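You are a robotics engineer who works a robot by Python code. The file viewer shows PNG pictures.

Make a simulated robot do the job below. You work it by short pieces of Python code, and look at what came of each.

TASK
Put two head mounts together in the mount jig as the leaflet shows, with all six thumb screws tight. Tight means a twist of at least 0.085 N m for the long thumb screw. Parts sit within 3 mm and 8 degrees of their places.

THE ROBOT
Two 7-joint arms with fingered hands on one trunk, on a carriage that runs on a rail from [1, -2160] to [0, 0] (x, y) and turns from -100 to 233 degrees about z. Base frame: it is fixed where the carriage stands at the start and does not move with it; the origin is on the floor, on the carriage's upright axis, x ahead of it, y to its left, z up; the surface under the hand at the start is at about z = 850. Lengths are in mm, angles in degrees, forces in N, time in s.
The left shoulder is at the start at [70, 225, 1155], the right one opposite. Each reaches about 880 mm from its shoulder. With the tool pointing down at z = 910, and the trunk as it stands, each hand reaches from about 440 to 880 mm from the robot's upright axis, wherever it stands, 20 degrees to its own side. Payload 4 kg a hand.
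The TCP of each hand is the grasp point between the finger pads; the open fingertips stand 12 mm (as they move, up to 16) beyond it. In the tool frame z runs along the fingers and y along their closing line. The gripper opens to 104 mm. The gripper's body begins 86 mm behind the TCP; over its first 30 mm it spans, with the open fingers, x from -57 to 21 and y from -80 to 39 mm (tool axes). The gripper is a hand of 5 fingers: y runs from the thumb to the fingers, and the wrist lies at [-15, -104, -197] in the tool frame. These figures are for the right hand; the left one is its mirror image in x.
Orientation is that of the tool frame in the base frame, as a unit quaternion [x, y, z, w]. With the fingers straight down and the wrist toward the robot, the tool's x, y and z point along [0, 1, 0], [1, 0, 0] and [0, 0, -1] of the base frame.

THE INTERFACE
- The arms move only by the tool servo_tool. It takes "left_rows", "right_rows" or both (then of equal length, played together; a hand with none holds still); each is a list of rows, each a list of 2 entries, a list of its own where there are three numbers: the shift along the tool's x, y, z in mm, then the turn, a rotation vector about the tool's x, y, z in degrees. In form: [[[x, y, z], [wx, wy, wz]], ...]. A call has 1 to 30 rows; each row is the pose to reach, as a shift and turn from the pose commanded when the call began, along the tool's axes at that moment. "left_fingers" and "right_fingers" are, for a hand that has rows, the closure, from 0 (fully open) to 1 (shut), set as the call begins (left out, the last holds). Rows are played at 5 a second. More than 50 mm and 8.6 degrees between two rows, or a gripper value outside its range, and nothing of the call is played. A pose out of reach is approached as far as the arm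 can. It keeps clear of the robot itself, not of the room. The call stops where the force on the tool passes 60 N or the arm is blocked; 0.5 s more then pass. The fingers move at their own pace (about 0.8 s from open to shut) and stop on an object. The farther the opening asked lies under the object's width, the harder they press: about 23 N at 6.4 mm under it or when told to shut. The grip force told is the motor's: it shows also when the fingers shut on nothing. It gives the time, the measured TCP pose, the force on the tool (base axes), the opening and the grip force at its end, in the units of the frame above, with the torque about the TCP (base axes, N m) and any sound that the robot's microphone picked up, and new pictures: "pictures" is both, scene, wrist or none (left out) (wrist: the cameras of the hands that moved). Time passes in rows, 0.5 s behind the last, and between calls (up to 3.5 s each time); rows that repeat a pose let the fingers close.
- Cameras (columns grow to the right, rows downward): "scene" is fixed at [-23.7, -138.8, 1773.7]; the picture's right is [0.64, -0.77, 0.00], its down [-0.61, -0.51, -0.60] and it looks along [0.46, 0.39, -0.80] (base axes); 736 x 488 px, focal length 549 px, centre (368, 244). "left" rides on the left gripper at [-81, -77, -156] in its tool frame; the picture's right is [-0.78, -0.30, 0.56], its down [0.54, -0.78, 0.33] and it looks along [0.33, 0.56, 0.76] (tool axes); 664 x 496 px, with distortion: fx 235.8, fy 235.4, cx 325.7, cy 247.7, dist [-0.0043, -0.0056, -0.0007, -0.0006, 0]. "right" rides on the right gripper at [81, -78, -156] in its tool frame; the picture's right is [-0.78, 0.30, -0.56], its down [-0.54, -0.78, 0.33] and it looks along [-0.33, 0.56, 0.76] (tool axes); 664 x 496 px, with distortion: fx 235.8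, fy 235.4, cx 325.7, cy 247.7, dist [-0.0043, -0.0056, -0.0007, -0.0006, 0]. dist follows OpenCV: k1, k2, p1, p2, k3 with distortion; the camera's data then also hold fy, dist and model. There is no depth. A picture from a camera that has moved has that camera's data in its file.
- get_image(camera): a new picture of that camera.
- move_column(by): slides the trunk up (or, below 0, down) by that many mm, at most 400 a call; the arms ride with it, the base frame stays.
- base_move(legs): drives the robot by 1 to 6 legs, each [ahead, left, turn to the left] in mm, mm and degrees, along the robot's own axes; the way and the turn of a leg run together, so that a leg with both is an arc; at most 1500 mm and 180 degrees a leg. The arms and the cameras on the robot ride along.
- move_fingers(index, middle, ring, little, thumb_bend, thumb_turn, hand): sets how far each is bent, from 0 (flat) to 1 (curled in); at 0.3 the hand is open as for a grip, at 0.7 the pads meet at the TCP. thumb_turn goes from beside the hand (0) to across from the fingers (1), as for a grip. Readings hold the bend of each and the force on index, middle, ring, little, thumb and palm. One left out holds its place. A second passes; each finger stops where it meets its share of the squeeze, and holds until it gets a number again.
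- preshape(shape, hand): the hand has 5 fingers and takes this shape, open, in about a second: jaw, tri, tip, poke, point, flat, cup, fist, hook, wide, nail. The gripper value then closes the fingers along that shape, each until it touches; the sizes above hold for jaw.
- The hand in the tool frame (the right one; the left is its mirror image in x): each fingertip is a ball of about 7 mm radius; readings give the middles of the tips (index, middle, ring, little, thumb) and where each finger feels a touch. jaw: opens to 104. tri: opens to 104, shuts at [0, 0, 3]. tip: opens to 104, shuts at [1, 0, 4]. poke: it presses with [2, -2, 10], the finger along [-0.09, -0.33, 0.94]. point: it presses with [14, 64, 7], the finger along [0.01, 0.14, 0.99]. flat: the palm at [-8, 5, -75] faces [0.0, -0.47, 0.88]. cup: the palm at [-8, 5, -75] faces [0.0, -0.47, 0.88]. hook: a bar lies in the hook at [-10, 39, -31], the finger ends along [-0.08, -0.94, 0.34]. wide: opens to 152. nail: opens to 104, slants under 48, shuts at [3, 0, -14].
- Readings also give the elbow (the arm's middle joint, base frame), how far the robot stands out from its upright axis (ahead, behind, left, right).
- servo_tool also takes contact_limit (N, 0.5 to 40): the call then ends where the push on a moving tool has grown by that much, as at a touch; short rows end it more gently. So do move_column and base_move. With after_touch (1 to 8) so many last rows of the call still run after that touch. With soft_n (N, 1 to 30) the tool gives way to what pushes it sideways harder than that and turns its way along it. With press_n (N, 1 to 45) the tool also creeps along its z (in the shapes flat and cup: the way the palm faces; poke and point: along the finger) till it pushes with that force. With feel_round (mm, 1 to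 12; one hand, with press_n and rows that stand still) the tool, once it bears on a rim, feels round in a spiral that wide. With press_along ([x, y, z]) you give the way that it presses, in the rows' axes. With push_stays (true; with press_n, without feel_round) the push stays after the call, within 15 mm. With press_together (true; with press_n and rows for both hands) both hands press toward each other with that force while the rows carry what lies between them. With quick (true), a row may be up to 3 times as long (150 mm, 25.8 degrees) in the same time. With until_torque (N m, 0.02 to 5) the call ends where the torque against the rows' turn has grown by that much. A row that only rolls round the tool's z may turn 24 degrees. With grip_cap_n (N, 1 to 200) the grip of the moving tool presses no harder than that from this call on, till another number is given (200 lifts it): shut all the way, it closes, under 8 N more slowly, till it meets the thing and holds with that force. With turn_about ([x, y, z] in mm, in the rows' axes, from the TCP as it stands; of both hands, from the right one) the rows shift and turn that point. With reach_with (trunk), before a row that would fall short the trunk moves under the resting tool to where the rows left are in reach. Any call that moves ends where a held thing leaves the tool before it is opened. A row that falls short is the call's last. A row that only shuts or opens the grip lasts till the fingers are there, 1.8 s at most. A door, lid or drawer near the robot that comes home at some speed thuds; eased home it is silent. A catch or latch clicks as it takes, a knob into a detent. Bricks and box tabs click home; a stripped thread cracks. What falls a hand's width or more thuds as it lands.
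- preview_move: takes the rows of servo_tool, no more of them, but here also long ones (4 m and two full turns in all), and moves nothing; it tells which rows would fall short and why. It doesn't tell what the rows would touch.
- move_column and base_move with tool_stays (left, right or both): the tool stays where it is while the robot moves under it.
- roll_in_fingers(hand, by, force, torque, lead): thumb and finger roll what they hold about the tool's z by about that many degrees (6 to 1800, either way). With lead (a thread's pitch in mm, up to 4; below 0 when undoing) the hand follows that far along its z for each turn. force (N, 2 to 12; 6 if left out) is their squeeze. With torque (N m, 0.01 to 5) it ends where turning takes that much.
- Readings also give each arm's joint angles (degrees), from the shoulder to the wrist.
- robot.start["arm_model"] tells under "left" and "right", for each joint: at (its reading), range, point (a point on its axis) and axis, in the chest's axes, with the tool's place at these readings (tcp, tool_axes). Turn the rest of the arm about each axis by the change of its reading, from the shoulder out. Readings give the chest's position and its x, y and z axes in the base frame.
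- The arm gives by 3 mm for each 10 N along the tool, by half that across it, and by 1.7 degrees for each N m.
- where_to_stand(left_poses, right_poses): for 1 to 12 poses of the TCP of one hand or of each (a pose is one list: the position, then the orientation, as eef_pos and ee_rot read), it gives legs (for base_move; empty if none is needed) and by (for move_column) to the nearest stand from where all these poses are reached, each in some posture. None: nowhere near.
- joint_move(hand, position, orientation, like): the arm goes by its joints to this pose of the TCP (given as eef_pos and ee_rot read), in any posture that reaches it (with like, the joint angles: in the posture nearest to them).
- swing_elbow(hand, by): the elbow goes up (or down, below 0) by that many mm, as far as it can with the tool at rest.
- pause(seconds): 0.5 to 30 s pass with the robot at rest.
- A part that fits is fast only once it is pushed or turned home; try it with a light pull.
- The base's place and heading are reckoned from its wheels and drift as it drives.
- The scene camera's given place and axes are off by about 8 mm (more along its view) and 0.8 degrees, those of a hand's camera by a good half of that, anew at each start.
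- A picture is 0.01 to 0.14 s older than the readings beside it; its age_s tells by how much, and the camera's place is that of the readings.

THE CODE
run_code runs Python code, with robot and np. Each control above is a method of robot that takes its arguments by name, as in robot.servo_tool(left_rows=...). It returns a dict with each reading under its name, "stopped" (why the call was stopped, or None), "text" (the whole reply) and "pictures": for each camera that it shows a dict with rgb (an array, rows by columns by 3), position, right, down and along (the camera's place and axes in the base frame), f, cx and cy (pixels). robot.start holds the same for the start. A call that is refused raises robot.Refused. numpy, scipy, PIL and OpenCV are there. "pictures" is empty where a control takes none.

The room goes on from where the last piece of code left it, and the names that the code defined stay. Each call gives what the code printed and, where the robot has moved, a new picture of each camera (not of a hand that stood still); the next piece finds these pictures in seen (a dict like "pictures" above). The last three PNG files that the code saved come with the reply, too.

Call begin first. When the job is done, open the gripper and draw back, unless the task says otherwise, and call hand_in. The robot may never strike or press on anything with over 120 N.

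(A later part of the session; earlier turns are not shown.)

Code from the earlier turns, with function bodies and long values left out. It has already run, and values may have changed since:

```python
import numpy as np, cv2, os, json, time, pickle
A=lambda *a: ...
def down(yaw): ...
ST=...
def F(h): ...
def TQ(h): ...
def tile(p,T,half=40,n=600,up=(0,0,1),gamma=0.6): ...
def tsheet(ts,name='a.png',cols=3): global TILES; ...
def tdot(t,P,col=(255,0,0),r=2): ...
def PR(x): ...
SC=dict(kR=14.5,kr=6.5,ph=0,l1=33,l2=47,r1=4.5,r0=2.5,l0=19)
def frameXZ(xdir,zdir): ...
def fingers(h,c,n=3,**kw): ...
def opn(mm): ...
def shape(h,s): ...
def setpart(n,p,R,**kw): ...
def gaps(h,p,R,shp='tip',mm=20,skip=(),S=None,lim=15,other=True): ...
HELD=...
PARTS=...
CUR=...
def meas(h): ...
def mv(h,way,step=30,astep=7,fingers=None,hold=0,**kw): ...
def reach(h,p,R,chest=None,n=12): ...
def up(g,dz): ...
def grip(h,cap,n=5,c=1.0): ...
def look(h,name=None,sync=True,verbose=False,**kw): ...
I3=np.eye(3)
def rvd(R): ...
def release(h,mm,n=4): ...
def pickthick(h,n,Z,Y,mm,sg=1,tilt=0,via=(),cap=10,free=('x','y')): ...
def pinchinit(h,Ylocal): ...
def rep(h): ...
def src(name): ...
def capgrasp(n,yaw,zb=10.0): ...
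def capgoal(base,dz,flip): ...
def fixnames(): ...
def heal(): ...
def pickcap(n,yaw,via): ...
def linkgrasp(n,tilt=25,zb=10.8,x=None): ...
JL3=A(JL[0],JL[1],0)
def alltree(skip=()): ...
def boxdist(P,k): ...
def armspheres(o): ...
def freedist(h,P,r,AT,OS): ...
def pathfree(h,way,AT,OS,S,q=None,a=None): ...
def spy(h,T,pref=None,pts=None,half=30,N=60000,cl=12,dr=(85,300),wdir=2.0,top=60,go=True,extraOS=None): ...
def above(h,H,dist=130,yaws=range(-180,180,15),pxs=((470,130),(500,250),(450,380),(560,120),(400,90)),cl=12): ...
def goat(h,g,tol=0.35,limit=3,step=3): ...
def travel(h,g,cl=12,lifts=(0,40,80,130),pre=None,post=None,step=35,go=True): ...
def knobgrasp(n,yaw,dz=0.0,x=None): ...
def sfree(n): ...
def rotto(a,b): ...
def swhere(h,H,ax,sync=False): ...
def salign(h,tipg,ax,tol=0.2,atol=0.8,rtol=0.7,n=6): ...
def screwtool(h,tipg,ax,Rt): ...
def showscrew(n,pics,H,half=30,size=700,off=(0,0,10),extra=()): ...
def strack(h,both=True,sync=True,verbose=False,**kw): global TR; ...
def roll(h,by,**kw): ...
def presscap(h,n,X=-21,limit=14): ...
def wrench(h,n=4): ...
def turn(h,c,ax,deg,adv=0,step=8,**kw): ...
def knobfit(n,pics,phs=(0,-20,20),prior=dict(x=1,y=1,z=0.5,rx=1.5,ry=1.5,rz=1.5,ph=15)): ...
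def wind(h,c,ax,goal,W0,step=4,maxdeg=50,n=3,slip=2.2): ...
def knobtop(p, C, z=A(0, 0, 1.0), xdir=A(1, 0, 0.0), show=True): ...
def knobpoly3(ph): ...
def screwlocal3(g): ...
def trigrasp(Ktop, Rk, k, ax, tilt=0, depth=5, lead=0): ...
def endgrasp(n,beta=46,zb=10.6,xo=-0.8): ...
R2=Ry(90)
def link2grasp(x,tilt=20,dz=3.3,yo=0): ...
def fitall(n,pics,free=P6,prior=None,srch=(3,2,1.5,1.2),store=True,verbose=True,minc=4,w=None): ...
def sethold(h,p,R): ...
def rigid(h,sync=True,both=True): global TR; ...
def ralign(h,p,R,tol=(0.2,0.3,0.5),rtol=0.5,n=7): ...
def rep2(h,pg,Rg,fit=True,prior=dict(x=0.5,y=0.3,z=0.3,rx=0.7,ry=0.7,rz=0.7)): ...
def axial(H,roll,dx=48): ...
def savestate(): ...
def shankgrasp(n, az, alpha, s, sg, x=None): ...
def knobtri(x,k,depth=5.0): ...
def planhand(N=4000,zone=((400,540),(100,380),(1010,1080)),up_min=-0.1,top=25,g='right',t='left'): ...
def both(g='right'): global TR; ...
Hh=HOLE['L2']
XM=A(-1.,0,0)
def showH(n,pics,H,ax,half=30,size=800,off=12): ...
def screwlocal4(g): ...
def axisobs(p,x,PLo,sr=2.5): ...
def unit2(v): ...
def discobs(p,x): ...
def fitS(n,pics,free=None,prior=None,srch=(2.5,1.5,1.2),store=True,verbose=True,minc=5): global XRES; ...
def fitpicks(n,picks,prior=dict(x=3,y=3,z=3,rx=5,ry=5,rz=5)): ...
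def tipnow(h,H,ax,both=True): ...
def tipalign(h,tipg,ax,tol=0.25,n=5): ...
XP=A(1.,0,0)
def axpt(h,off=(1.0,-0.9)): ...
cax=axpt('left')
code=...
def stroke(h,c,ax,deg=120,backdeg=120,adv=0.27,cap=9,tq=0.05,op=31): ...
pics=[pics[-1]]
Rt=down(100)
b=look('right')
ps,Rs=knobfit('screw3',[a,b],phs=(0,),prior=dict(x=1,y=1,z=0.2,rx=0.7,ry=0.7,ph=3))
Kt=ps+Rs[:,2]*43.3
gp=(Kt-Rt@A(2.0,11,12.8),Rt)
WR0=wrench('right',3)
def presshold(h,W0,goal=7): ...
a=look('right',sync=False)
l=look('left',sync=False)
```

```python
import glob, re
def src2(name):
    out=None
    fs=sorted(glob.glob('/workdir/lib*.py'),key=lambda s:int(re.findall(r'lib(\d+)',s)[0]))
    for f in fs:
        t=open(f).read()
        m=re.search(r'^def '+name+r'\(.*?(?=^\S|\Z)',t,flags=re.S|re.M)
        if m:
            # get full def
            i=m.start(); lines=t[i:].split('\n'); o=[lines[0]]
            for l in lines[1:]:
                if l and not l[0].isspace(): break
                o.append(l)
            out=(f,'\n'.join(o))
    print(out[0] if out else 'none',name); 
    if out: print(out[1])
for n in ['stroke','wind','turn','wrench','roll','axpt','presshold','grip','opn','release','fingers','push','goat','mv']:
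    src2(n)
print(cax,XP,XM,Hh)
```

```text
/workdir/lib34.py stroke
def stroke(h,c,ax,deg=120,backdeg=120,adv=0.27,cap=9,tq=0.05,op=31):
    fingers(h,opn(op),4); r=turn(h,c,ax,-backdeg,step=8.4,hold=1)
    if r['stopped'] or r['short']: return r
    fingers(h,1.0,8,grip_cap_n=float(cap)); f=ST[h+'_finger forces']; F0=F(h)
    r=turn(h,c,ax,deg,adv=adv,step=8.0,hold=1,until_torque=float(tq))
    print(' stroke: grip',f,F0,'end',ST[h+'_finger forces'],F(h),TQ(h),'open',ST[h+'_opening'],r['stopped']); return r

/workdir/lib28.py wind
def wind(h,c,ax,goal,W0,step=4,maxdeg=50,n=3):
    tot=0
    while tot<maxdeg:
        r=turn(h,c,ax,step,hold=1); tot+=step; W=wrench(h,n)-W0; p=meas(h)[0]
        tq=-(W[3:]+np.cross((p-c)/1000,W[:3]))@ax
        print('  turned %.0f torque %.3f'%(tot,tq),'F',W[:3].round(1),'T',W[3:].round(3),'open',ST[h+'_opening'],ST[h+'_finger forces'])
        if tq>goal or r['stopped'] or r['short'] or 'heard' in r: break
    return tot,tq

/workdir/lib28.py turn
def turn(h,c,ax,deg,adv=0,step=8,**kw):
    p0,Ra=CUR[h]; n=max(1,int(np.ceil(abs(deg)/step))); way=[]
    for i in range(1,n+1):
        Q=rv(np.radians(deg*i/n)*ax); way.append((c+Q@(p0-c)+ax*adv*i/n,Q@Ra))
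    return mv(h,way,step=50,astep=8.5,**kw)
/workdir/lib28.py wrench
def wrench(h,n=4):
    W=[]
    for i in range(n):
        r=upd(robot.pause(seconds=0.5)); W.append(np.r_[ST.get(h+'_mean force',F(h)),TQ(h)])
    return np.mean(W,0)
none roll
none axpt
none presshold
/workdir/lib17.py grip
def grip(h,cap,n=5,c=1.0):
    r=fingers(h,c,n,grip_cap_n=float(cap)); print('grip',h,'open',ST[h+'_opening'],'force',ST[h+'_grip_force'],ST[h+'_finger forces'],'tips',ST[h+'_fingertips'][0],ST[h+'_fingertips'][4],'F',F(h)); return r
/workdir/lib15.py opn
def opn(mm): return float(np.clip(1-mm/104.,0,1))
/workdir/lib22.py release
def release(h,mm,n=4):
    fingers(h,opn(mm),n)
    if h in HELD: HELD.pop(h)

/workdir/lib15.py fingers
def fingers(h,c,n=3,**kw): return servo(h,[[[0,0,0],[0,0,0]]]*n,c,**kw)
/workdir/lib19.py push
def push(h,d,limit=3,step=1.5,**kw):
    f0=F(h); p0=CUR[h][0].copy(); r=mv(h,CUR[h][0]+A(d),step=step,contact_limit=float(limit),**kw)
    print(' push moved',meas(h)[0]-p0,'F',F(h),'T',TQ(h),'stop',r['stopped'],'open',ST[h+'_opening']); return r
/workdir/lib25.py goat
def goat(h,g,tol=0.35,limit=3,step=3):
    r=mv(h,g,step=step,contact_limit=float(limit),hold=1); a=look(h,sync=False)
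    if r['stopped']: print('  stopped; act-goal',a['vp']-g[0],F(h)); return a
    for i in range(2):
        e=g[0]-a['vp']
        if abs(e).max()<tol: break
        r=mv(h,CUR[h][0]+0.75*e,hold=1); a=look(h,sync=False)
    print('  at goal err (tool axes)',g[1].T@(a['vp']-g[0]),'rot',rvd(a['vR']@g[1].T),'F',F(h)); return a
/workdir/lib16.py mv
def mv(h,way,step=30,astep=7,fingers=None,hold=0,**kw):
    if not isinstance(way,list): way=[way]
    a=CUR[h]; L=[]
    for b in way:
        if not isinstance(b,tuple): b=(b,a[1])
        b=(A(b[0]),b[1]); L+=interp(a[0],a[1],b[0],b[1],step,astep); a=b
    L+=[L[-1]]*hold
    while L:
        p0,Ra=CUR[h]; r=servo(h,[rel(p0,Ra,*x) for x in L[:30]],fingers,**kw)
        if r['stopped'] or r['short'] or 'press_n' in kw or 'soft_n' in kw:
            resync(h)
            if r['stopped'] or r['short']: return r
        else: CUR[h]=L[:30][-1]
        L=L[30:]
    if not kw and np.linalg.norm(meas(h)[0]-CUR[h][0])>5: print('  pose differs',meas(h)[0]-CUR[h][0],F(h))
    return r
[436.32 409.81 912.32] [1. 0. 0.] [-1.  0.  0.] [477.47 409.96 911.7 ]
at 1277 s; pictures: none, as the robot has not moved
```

```python
import subprocess
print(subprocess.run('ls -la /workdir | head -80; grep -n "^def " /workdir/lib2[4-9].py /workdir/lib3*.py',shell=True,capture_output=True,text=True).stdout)
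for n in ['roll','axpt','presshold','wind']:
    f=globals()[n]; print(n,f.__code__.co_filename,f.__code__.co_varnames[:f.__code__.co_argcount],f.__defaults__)
```

```text
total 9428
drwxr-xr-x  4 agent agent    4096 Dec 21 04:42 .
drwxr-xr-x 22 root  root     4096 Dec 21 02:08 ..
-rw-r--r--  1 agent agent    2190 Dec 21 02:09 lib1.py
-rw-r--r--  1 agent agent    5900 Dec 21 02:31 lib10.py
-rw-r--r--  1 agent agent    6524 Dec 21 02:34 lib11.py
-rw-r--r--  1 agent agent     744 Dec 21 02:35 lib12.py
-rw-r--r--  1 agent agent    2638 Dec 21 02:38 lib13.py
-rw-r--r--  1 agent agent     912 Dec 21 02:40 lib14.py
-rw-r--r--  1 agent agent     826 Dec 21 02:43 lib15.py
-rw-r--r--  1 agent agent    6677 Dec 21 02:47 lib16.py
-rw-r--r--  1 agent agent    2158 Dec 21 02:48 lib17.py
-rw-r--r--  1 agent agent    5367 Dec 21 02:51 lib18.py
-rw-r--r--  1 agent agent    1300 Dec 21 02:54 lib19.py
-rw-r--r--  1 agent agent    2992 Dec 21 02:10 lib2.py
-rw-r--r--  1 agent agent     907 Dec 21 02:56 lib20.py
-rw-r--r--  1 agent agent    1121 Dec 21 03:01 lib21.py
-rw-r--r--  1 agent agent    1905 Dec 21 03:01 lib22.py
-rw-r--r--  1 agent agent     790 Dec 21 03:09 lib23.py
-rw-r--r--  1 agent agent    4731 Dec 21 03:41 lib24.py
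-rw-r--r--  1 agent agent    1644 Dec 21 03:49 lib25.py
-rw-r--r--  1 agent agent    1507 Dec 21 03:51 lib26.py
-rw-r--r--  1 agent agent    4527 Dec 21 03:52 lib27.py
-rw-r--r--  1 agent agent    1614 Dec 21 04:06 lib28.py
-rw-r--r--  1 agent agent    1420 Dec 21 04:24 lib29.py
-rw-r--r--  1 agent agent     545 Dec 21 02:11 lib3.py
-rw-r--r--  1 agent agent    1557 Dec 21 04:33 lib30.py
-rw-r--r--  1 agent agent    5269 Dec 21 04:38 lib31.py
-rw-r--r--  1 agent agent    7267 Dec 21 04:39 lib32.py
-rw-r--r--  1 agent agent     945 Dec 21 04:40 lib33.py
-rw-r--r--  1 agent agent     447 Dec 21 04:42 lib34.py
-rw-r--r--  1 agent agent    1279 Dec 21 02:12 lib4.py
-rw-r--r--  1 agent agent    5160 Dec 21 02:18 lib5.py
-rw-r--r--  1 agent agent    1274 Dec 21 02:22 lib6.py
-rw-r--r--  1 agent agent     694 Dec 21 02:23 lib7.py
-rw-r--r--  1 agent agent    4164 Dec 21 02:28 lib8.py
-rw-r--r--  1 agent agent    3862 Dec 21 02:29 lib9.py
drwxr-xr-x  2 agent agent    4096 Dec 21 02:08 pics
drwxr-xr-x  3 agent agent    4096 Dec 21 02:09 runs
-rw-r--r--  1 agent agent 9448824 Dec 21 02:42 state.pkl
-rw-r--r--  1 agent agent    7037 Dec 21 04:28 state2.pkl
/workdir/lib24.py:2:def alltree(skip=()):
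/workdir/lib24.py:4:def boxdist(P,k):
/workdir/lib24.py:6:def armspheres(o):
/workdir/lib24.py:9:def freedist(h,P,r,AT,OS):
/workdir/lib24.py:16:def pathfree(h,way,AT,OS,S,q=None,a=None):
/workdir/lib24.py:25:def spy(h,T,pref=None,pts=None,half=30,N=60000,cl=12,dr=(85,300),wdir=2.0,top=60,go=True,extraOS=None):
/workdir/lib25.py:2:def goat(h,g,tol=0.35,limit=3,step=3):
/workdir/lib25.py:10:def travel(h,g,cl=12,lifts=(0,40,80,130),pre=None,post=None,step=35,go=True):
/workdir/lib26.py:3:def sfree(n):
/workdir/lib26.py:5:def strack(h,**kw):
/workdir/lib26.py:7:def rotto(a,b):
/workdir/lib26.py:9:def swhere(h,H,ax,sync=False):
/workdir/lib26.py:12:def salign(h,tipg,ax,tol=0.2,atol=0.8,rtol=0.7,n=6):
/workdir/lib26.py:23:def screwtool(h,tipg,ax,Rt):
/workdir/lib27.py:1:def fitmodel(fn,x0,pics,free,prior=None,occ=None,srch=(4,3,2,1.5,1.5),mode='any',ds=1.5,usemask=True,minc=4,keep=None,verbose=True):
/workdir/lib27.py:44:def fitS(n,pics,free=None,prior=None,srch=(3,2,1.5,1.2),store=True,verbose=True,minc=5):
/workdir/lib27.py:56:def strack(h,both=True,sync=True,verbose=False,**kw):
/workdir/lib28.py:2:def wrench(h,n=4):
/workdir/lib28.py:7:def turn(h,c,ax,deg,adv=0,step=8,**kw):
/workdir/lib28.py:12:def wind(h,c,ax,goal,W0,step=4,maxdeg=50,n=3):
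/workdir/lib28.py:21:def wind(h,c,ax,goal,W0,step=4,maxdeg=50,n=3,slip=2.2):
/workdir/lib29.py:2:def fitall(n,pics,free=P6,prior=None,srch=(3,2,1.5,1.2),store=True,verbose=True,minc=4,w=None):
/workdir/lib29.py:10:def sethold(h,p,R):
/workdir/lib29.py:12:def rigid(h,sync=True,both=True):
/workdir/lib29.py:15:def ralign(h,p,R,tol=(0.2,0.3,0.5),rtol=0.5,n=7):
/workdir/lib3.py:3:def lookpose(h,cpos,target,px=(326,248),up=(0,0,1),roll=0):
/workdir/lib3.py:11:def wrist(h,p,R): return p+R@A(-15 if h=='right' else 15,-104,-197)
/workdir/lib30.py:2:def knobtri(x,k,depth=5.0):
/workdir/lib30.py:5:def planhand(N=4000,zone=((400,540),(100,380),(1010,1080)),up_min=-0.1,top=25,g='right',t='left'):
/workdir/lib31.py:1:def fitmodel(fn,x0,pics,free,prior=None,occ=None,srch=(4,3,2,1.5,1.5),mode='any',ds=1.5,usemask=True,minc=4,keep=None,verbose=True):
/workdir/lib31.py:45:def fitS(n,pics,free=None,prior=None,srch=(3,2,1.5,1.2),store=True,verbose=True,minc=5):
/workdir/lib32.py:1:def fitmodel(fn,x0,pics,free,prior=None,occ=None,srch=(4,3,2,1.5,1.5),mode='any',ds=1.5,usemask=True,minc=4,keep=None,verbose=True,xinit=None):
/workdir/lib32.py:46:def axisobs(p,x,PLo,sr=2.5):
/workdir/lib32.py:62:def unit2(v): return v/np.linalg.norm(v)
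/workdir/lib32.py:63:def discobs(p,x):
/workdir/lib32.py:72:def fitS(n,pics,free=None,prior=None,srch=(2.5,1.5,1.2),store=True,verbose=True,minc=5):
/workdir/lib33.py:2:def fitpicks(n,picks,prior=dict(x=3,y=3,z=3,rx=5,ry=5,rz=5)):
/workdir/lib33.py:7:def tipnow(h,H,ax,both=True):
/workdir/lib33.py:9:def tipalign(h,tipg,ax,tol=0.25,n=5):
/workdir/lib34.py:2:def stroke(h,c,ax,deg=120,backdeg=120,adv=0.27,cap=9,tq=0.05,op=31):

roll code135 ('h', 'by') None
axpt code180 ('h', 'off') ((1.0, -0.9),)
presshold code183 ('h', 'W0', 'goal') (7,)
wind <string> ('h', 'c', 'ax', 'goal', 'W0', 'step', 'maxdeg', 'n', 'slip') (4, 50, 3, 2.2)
at 1277 s; pictures: none, as the robot has not moved
```

```python
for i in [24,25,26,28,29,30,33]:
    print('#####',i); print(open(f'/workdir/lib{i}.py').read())
print(subprocess.run('ls -R /workdir/runs | tail -20',shell=True,capture_output=True,text=True).stdout)
```

```text
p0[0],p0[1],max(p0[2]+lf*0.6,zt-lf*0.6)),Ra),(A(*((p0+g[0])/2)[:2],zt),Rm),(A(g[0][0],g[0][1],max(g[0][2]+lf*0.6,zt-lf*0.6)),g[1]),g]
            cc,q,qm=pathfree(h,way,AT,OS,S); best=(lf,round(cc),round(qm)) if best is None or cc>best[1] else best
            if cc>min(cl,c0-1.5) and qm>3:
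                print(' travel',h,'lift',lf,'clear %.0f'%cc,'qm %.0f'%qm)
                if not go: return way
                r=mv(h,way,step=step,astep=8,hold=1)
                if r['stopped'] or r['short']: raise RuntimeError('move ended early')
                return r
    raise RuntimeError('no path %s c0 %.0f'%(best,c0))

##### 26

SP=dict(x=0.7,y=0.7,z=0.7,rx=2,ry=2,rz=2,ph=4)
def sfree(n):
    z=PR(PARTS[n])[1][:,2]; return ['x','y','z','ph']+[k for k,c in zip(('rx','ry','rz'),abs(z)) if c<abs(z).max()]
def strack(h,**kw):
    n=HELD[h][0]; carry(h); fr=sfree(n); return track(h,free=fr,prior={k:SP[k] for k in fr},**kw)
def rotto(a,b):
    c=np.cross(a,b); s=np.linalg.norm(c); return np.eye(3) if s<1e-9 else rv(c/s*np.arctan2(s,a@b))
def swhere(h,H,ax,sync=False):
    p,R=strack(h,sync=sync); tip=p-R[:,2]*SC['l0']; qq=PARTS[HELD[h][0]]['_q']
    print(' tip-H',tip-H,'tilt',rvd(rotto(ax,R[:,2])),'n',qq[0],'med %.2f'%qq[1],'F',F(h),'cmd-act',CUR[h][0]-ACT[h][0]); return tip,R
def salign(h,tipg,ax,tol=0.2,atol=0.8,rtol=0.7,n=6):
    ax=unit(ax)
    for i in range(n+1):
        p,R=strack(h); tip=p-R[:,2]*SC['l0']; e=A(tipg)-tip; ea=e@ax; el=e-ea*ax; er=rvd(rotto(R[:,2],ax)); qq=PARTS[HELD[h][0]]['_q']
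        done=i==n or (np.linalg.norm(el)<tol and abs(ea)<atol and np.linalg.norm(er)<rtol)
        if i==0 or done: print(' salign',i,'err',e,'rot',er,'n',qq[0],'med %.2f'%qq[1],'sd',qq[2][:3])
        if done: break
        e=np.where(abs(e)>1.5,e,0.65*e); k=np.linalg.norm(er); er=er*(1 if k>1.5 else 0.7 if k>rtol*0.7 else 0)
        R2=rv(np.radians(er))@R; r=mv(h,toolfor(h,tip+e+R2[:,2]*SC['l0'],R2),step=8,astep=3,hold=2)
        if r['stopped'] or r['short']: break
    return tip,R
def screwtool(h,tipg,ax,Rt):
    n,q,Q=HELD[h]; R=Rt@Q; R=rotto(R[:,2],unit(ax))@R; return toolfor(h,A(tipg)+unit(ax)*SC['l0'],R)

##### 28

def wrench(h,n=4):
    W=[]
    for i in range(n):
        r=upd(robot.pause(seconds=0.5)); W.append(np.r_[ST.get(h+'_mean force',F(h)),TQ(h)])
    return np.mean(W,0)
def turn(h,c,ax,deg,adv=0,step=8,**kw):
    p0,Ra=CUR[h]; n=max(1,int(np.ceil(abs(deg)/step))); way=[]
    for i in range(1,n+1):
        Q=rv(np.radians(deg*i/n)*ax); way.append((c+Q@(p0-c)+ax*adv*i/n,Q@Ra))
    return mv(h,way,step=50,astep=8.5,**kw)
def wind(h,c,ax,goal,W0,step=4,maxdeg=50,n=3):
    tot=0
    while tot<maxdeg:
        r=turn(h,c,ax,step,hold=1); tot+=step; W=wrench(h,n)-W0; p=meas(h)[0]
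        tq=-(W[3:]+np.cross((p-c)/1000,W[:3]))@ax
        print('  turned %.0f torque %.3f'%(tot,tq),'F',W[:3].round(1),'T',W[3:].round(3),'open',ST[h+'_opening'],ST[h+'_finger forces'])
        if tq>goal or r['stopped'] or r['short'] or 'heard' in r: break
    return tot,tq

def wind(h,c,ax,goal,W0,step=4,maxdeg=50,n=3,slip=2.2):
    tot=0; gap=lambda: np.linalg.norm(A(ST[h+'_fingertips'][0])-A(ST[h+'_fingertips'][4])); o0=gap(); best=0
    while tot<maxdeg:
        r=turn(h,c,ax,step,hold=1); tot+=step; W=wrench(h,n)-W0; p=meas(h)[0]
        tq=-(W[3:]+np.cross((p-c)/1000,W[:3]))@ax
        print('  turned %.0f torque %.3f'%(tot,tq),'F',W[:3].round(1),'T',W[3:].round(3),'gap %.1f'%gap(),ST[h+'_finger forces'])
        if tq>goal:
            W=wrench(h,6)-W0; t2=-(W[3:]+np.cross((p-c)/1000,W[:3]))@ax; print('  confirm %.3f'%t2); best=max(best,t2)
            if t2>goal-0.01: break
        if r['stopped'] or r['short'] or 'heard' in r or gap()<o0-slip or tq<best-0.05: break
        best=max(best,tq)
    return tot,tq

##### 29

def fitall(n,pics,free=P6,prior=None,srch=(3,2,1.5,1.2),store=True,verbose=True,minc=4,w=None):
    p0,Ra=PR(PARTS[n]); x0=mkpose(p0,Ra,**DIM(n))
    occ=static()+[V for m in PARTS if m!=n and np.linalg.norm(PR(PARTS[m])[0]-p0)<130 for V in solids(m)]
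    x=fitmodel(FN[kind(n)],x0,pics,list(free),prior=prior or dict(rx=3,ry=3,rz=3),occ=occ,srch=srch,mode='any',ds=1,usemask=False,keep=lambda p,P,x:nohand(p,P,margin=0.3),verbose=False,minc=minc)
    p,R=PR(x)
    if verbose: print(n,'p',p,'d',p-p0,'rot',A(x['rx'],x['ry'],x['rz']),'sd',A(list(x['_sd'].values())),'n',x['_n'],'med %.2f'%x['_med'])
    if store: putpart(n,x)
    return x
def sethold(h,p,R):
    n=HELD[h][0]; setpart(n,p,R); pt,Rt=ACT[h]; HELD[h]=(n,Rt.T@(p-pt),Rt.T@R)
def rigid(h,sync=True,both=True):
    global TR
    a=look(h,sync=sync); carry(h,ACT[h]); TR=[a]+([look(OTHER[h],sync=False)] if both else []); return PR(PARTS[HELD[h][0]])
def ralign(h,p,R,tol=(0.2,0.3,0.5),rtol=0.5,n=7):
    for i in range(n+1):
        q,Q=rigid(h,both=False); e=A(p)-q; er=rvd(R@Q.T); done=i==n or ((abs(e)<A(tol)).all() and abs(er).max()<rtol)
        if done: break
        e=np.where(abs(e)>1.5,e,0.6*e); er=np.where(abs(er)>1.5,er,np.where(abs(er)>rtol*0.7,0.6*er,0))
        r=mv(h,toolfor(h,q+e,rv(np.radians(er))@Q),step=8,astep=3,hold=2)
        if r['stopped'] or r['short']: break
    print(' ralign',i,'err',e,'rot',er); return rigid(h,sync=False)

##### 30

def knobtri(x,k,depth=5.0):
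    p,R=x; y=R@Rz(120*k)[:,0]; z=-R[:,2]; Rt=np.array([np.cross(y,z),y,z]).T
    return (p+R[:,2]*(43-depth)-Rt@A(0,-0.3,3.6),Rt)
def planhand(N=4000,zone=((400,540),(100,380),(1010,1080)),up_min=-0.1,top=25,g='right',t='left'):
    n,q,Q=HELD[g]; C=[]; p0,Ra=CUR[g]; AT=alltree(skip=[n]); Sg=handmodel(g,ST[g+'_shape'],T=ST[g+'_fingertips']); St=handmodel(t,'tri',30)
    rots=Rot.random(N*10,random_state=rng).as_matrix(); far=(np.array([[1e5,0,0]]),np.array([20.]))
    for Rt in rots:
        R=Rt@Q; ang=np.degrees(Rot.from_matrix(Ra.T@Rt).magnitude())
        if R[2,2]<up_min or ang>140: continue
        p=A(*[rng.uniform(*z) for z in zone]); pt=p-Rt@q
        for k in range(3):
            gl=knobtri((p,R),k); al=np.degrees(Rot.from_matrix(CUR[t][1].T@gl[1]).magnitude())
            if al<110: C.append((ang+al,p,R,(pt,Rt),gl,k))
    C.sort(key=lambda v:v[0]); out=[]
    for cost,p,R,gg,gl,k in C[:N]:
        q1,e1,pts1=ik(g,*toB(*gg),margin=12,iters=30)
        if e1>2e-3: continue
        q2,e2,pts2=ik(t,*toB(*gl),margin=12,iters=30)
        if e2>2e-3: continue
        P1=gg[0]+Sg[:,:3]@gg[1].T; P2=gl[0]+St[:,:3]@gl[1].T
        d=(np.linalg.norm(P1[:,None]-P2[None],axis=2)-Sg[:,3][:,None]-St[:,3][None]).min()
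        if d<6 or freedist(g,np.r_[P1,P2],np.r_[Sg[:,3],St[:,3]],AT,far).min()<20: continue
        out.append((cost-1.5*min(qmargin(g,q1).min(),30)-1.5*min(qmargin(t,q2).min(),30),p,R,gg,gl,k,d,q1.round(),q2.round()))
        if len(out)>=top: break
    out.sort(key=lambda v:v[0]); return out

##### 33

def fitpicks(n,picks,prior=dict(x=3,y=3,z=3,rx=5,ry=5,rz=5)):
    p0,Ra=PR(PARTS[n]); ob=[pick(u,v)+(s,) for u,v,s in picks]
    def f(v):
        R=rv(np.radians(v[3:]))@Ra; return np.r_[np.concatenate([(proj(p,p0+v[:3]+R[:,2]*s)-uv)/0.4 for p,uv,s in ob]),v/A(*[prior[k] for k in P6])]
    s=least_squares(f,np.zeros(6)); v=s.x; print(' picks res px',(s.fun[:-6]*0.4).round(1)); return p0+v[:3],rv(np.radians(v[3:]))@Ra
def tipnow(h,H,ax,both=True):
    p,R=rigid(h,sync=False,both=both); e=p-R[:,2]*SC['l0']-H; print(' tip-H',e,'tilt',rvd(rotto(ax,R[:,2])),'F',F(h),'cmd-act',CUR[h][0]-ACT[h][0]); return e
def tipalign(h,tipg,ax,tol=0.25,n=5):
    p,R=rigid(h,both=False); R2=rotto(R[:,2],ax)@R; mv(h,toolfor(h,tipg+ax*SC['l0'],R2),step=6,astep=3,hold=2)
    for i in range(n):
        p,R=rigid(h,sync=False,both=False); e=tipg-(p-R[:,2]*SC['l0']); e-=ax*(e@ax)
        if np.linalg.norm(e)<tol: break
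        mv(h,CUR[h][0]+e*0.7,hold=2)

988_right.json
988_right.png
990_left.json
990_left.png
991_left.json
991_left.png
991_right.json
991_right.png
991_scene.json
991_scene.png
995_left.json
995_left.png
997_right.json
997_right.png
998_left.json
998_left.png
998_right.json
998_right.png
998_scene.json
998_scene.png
at 1277 s; pictures: none, as the robot has not moved
```

```python
heal()
presshold('right',WR0)
def stroke(h,c,ax,deg=120,backdeg=120,adv=0.27,cap=9,tq=0.05,op=31,step=8.0):
    fingers(h,opn(op),4); r=turn(h,c,ax,-backdeg,step=8.4,hold=1)
    if r['stopped'] or r['short']: return r
    fingers(h,1.0,8,grip_cap_n=float(cap)); f=ST[h+'_finger forces']; F0=F(h)
    r=turn(h,c,ax,deg,adv=adv,step=step,hold=1,until_torque=float(tq))
    print(' stroke: grip',f,F0,'end',ST[h+'_finger forces'],F(h),TQ(h),'open',ST[h+'_opening'],r['stopped']); return r
print(ST['left_opening'],CUR['left'])
r=stroke('left',cax,XP,step=5)
print(r['text'][:600] if 'text' in r else r)
a=look('left',sync=False); b=look('right',sync=False)
import inspect
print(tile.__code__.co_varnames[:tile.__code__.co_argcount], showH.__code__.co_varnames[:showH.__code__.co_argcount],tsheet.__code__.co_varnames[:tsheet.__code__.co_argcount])
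```

```text
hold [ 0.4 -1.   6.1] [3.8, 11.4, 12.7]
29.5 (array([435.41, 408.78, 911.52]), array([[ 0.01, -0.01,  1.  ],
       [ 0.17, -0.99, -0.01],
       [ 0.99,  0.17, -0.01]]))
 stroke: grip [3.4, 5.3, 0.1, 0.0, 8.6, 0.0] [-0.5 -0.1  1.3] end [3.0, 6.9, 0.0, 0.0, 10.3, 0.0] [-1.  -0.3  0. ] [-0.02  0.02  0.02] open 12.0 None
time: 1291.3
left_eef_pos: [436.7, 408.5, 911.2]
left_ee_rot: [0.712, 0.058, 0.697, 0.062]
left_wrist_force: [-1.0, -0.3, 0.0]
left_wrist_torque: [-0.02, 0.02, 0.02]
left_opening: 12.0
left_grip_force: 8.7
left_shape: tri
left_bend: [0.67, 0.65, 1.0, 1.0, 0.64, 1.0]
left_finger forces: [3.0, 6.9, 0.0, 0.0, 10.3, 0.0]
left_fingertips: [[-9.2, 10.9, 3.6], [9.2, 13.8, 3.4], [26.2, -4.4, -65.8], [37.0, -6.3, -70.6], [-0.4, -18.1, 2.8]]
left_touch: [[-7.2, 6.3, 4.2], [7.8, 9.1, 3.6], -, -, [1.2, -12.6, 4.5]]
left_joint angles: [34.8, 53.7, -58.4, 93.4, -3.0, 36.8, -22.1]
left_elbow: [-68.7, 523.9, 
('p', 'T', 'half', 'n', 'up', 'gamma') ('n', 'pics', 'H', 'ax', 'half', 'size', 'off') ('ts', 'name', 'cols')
at 1291 s; pictures: scene, left
```

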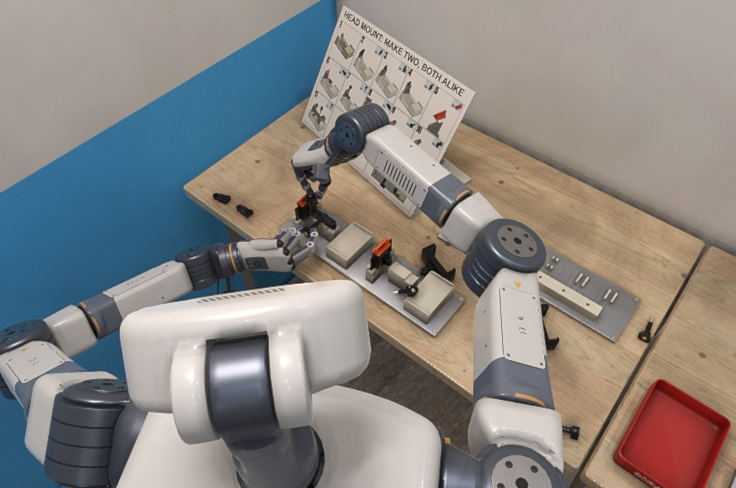

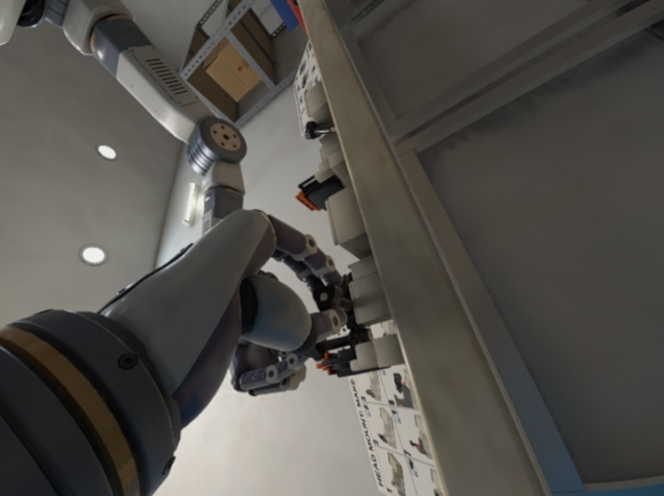

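```python
r=stroke('left',cax,XP,step=4)
print('roll',rvd(CUR['left'][1]), CUR['left'][0])
a=look('left',sync=False); b=look('right',sync=False)
tsheet([tile(b,Hh+A(-8,0,0),30,500),tile(a,Hh+A(-8,0,0),30,500)],'v.png',2)
```

```text
stroke: grip [2.7, 3.4, 0.1, 0.0, 6.0, 0.0] [-0.8 -0.5  0.3] end [3.1, 3.5, 0.1, 0.0, 6.3, 0.1] [-0.3  1.2  1. ] [0.01 0.   0.04] open 13.7 None
roll [122.71  10.11 121.24] [435.95 408.78 911.52]
at 1306 s; pictures: scene, v.png
```

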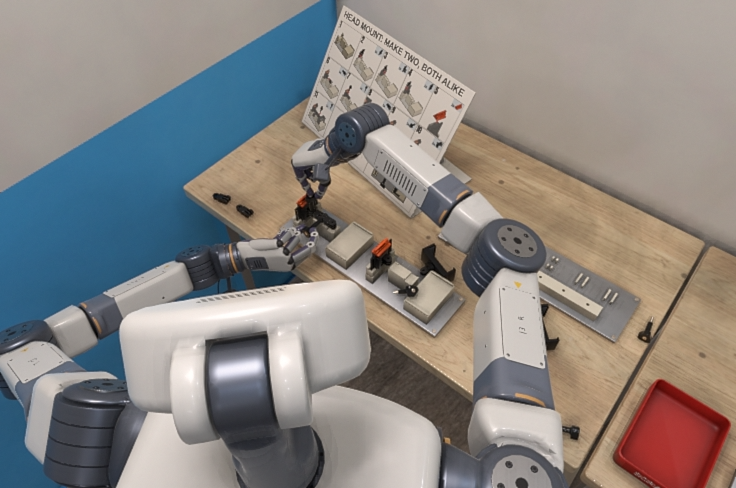

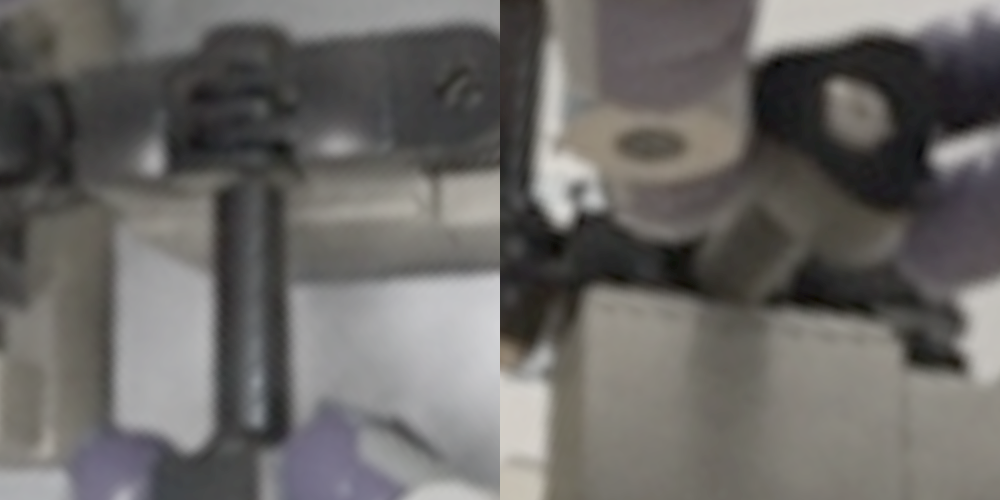

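```python
presshold('right',WR0)
r=stroke('left',cax,XP,step=4)
a=look('left',sync=False); b=look('right',sync=False)
tsheet([tile(b,Hh+A(-3,0,0),20,500),tile(a,Hh+A(-8,0,0),30,500)],'v.png',2)
```

```text
hold [ 0.6 -0.9  6.3] [4.1, 11.8, 11.9]
 stroke: grip [4.6, 4.6, 0.0, 0.0, 9.3, 0.1] [-1.5  0.   0.2] end [4.3, 4.3, 0.0, 0.1, 9.2, 0.0] [-0.2  1.2 -0.1] [0.   0.   0.04] open 13.9 None
at 1321 s; pictures: scene, v.png
```

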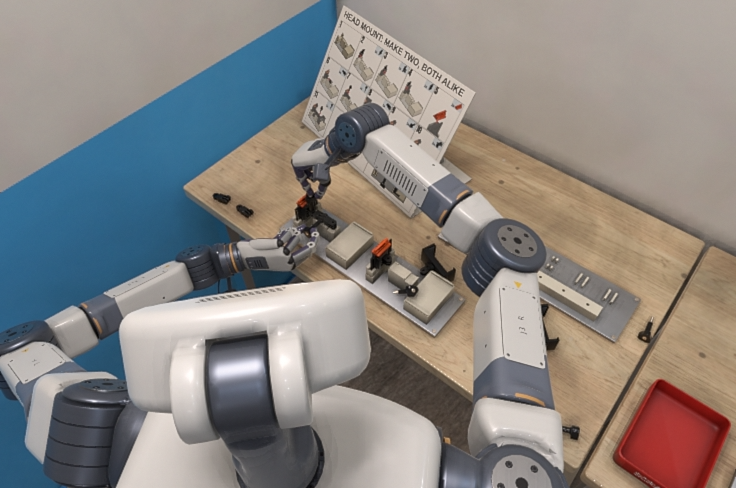

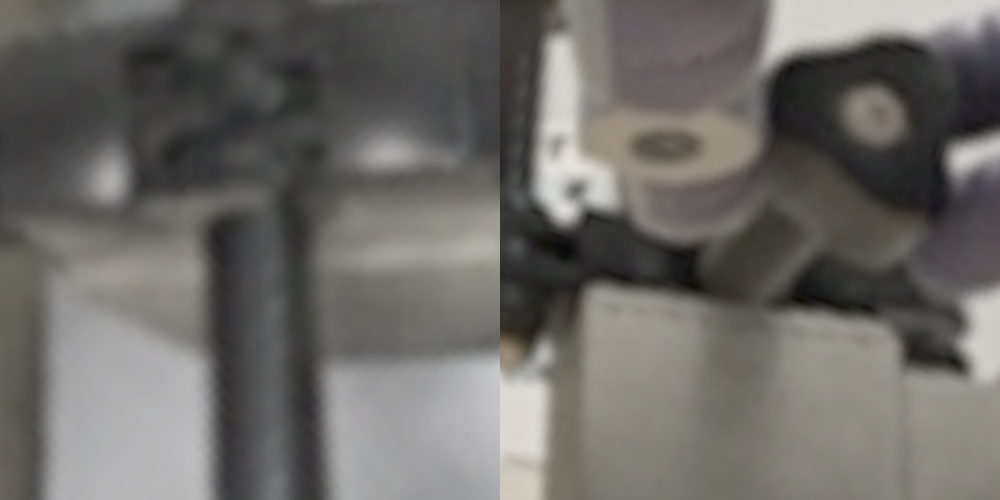

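```python
print(b['position'],b['position']-Hh, a['position']-Hh)
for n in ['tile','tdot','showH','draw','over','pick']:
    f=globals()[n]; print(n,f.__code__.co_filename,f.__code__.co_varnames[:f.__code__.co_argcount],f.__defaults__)
src2('tile');src2('tdot');src2('pick');src2('tsheet')
print(SC, PR(PARTS['screw1']), PR(PARTS['link4']),PR(PARTS['link1']))
```

```text
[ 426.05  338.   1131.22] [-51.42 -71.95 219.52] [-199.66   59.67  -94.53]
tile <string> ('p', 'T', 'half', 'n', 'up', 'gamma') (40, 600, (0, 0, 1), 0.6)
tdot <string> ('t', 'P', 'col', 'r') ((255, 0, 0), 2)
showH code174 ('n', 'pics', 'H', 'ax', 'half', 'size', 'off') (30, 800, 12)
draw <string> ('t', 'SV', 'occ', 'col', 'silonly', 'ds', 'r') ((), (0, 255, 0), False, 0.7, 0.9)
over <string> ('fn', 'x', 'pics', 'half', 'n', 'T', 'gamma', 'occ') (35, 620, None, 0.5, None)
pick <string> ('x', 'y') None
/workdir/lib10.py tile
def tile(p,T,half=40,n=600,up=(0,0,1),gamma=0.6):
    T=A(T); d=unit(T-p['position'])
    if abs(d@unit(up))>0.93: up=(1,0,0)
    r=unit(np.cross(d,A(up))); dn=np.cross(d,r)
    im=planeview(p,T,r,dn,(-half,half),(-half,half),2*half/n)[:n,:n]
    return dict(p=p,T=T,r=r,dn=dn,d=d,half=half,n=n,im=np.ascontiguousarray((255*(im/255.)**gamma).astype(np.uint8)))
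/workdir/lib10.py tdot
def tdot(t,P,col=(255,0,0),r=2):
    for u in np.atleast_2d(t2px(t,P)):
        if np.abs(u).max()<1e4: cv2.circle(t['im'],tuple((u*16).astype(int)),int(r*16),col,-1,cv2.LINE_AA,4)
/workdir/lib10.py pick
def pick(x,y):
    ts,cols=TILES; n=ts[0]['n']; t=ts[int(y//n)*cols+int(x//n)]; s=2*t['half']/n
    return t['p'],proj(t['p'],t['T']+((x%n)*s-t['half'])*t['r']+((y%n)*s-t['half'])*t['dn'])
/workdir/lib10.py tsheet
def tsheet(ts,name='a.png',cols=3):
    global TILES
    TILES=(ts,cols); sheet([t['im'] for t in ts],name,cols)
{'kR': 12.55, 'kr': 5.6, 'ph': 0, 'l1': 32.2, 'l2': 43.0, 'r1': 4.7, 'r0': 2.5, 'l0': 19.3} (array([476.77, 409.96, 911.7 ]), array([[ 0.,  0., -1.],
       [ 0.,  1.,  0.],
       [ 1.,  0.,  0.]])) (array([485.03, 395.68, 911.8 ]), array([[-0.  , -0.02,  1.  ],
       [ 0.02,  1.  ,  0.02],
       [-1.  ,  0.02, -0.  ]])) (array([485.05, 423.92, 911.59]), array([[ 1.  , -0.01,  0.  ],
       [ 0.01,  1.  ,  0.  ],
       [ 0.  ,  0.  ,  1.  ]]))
at 1321 s; pictures: none, as the robot has not moved
```

```python
ims=[look('right',sync=False) for i in range(3)]
b2=dict(ims[0]); b2['rgb']=np.mean([i['rgb'].astype(float) for i in ims],0).astype(np.uint8)
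t=tile(b2,Hh+A(-14,0,0),28,1000,gamma=0.5)
for s in range(-4,45,1):
    for yy in(-6.5,6.5):
        tdot(t,Hh+A(-s,yy,0),(255,0,0) if s%5==0 else (0,255,0),2 if s else 4)
tdot(t,Hh+A(-32.2,8,0),(255,255,0),3);tdot(t,Hh+A(-32.2,-8,0),(255,255,0),3)
tsheet([t],'v.png',1)
```

```text
at 1321 s; pictures: v.png
```

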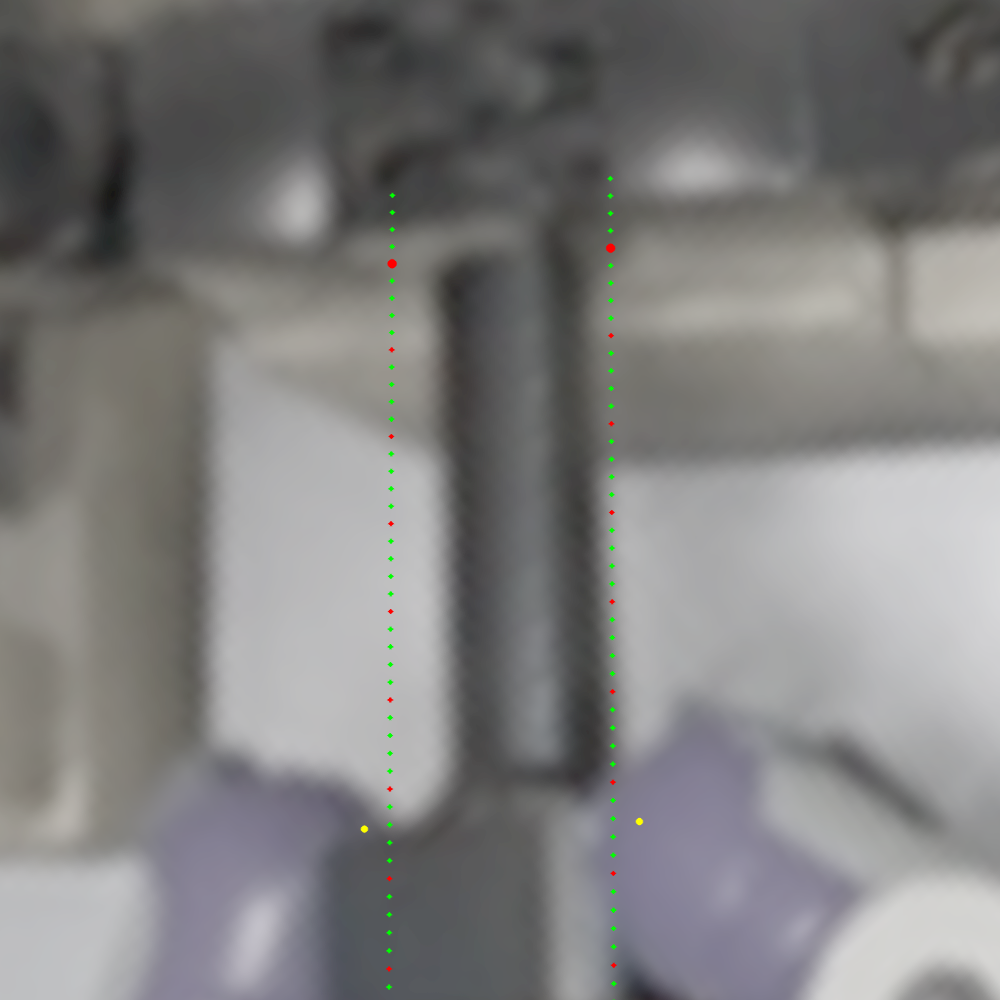

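```python
for i in range(2):
    r=stroke('left',cax,XP,step=4,adv=0.15)
    if r['stopped'] or r['short']: break
print(r['text'][-400:])
b=look('right',sync=False)
t=tile(b,Hh+A(-14,0,0),28,700,gamma=0.5)
for s in range(-4,45,1):
    for yy in(-6.5,6.5):
        tdot(t,Hh+A(-s,yy,0),(255,0,0) if s%5==0 else (0,255,0),1.5 if s else 3)
tdot(t,Hh+A(-32.2,8,0),(255,255,0),3);tdot(t,Hh+A(-32.2,-8,0),(255,255,0),3)
tsheet([t],'v.png',1)
```

```text
>> stopped in row 10 (left hand): the torque grew by the amount asked; the commanded pose is now the measured one
 stroke: grip [4.6, 4.0, 0.0, 0.1, 9.0, 0.0] [ 0.8 -1.1 -0.3] end [4.7, 3.8, 0.0, 0.0, 9.7, 0.0] [ 0.  -0.3  0.4] [-0.06  0.07  0.01] open 16.1 stopped in row 10 (left hand): the torque grew by the amount asked; the commanded pose is now the measured one
n about the tool's z of: [140.0, -120.0]
trunk travel left (down, up): [-664.0, 276.0]
robot x, y, heading: [2.3, -0.6, 30.0]
stands out: [702.0, 1291.0, 487.0, 2129.0]
chest position: [0.4, -0.3, 1168.3]
chest axes: [[0.868, 0.4966, 0.0], [-0.4966, 0.868, 0.0002], [0.0001, -0.0002, 1.0]]
stopped in row 10 (left hand): the torque grew by the amount asked; the commanded pose is now the measured one
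at 1332 s; pictures: scene, left, v.png
```

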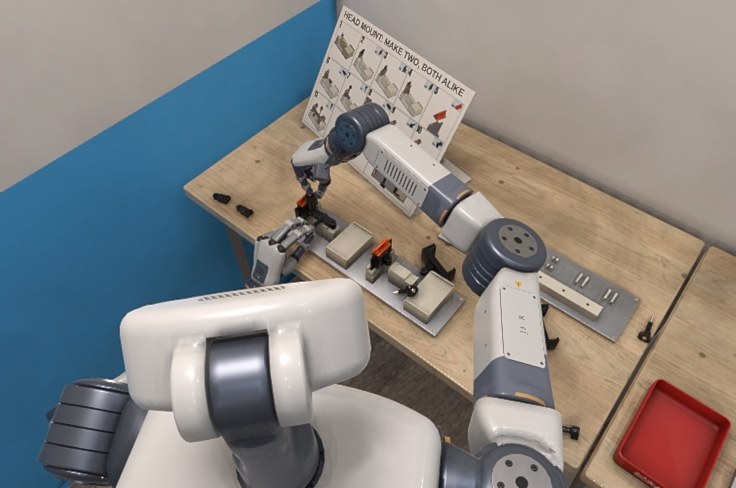

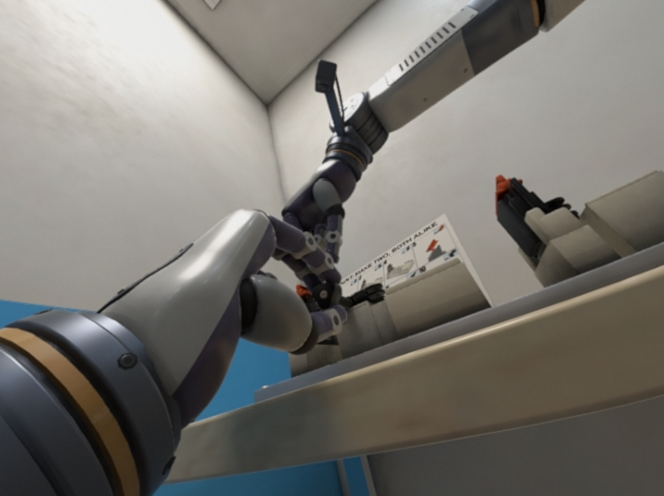

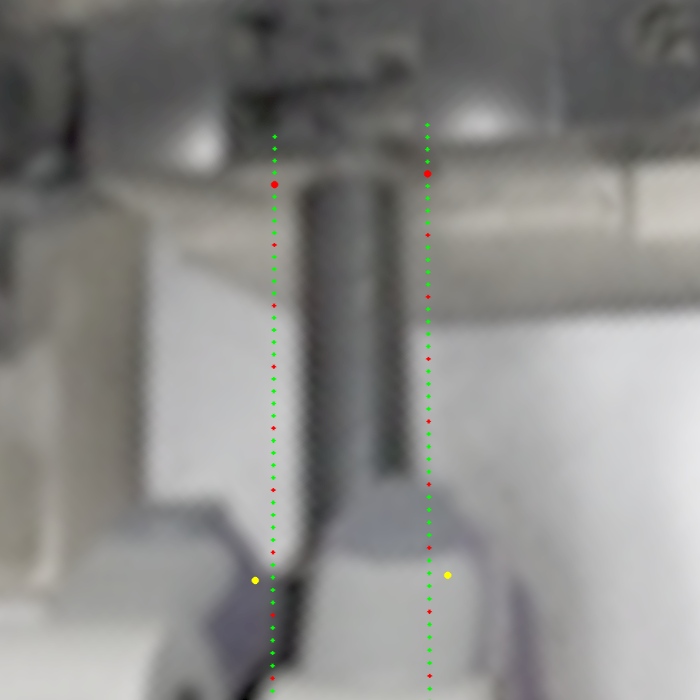

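```python
Wg=wrench('left',4); print('gripped',Wg.round(3))
fingers('left',opn(31),4); W0=wrench('left',6); print('open',W0.round(3))
presshold('right',WR0,8)
grip('left',14,n=8); W=wrench('left',4)-W0; print(W.round(3)); print(ST['left_fingertips'],ST['left_touch'])
a=look('left',sync=False); b=look('right',sync=False)
print(a['vp'],CUR['left'][0],cax, rvd(rotto(XP,a['vR'][:,2])))
tsheet([tile(b,Hh+A(-14,0,0),35,600,gamma=0.5),tile(a,Hh+A(-30,0,0),35,600)],'v.png',2)
```

```text
gripped [ 0.01  0.2   0.11 -0.08  0.04  0.01]
open [-0.12 -0.08 -0.05 -0.   -0.01 -0.  ]
  hold [ 0.3 -0.4  0.8] [4.2, 11.8, 12.3]
  hold [-0.  -0.5  2.6] [3.8, 10.8, 11.5]
  pose differs [-0.64  1.28  5.98] [0.1 0.  3.6]
  hold [-0.  -0.9  4.6] [4.4, 12.3, 12.1]
  pose differs [-0.45  0.28  6.95] [ 1.2 -1.3  6.2]
  hold [ 0.2 -1.1  6.1] [4.0, 11.6, 12.7]
  pose differs [0.09 0.33 7.13] [ 0.  -0.7  7.1]
  hold [-0.2 -1.4  7.7] [4.0, 11.3, 11.9]
grip left open 13.5 force 11.8 [5.2, 7.4, 0.0, 0.0, 11.9, 0.0] tips [-7.9, 11.3, 3.7] [-0.6, -15.6, 3.1] F [-0.8  0.  -0.9]
[-0.98 -0.91  0.13 -0.    0.04  0.01]
[[-7.9, 11.3, 3.7], [9.3, 15.3, 4.3], [25.4, -3.6, -65.0], [37.6, -5.2, -69.7], [-0.6, -15.6, 3.1]] [[-4.8, 8.2, 4.6], [8.2, 11.0, 4.3], None, None, [2.1, -11.6, 4.4]]
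[437.27 408.28 912.19] [437.98 409.1  911.23] [436.32 409.81 912.32] [ 0.   -0.21 -0.37]
at 1352 s; pictures: scene, v.png
```

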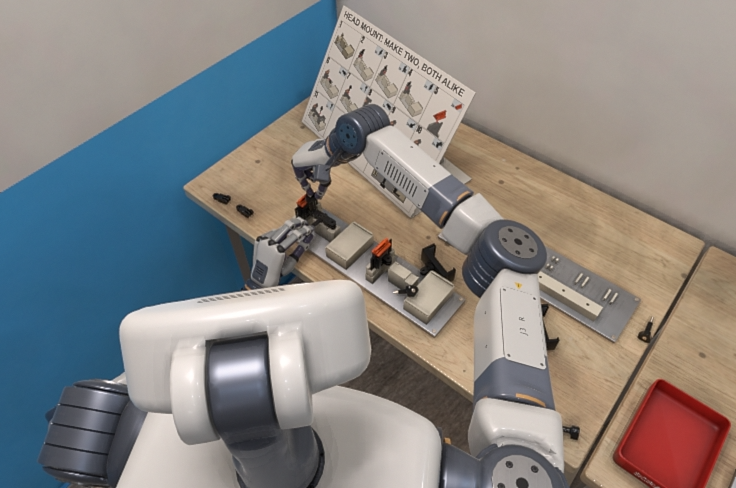

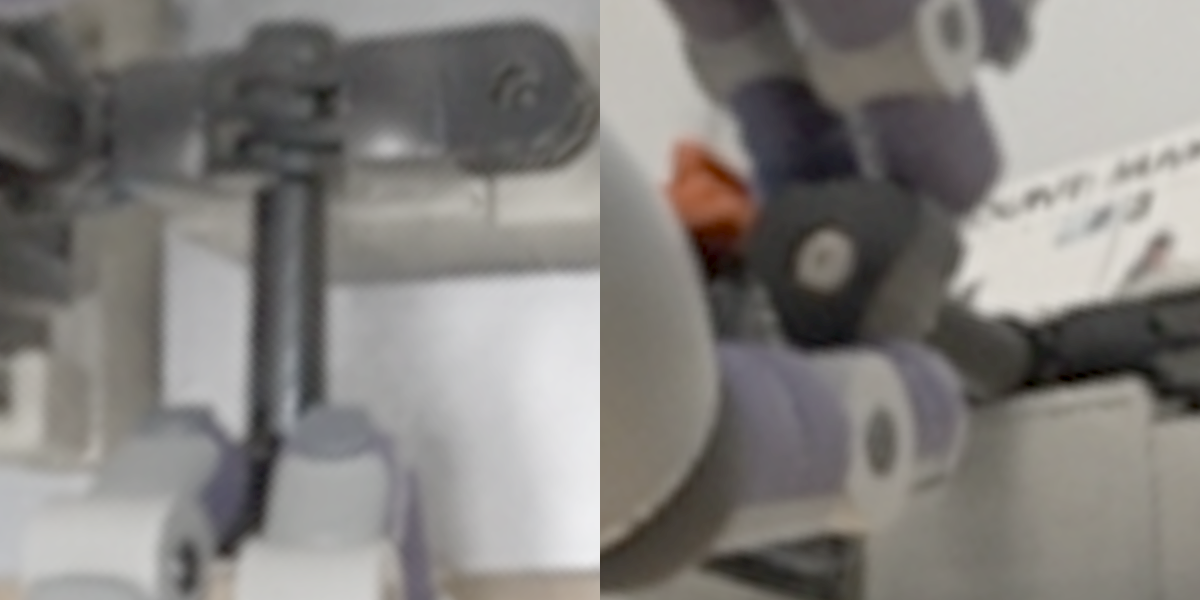

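```python
c=CUR['left'][0]+CUR['left'][1]@A(1.5,-0.5,0); print(c)
tot,tq=wind('left',c,XP,0.12,W0,step=3,maxdeg=45,n=2,slip=3)
print(F('right')-WR0[:3])
a=look('left',sync=False); b=look('right',sync=False)
tsheet([tile(b,Hh+A(-14,0,0),35,600,gamma=0.5),tile(a,Hh+A(-30,0,0),35,600)],'v.png',2)
```

```text
[438.   410.55 910.62]
  turned 3 torque 0.020 F [-0.6 -0.1  0.1] T [-0.02  0.02 -0.01] gap 30.1 [3.4, 7.2, 0.0, 0.0, 11.5, 0.1]
  turned 6 torque 0.031 F [-0.2 -0.3  0.4] T [-0.03  0.04  0.  ] gap 30.4 [3.2, 6.6, 0.0, 0.0, 10.3, 0.0]
  turned 9 torque 0.074 F [-0.1 -0.8  0.1] T [-0.07  0.03  0.02] gap 27.7 [5.5, 7.2, 0.0, 0.0, 13.9, 0.0]
  turned 12 torque 0.100 F [-0.7 -0.7  0.1] T [-0.1   0.04 -0.01] gap 28.4 [5.0, 7.6, 0.0, 0.1, 15.1, 0.0]
  turned 15 torque 0.079 F [-1.2 -1.   0.2] T [-0.08  0.08  0.02] gap 27.9 [3.4, 7.8, 0.0, 0.0, 15.7, 0.1]
  turned 18 torque 0.109 F [-0.9 -0.8  0.2] T [-0.11  0.07  0.  ] gap 27.7 [4.1, 7.6, 0.0, 0.0, 15.3, 0.0]
  turned 21 torque 0.108 F [-0.7 -1.7  0.1] T [-0.11  0.06 -0.02] gap 27.7 [4.5, 7.2, 0.0, 0.0, 15.6, 0.0]
  turned 24 torque 0.143 F [-1.1 -1.2  0.2] T [-0.14  0.05 -0.  ] gap 28.5 [4.0, 6.9, 0.0, 0.1, 15.1, 0.0]
  confirm 0.122
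[ 1.64 -0.67  7.74]
at 1370 s; pictures: scene, left, v.png
```

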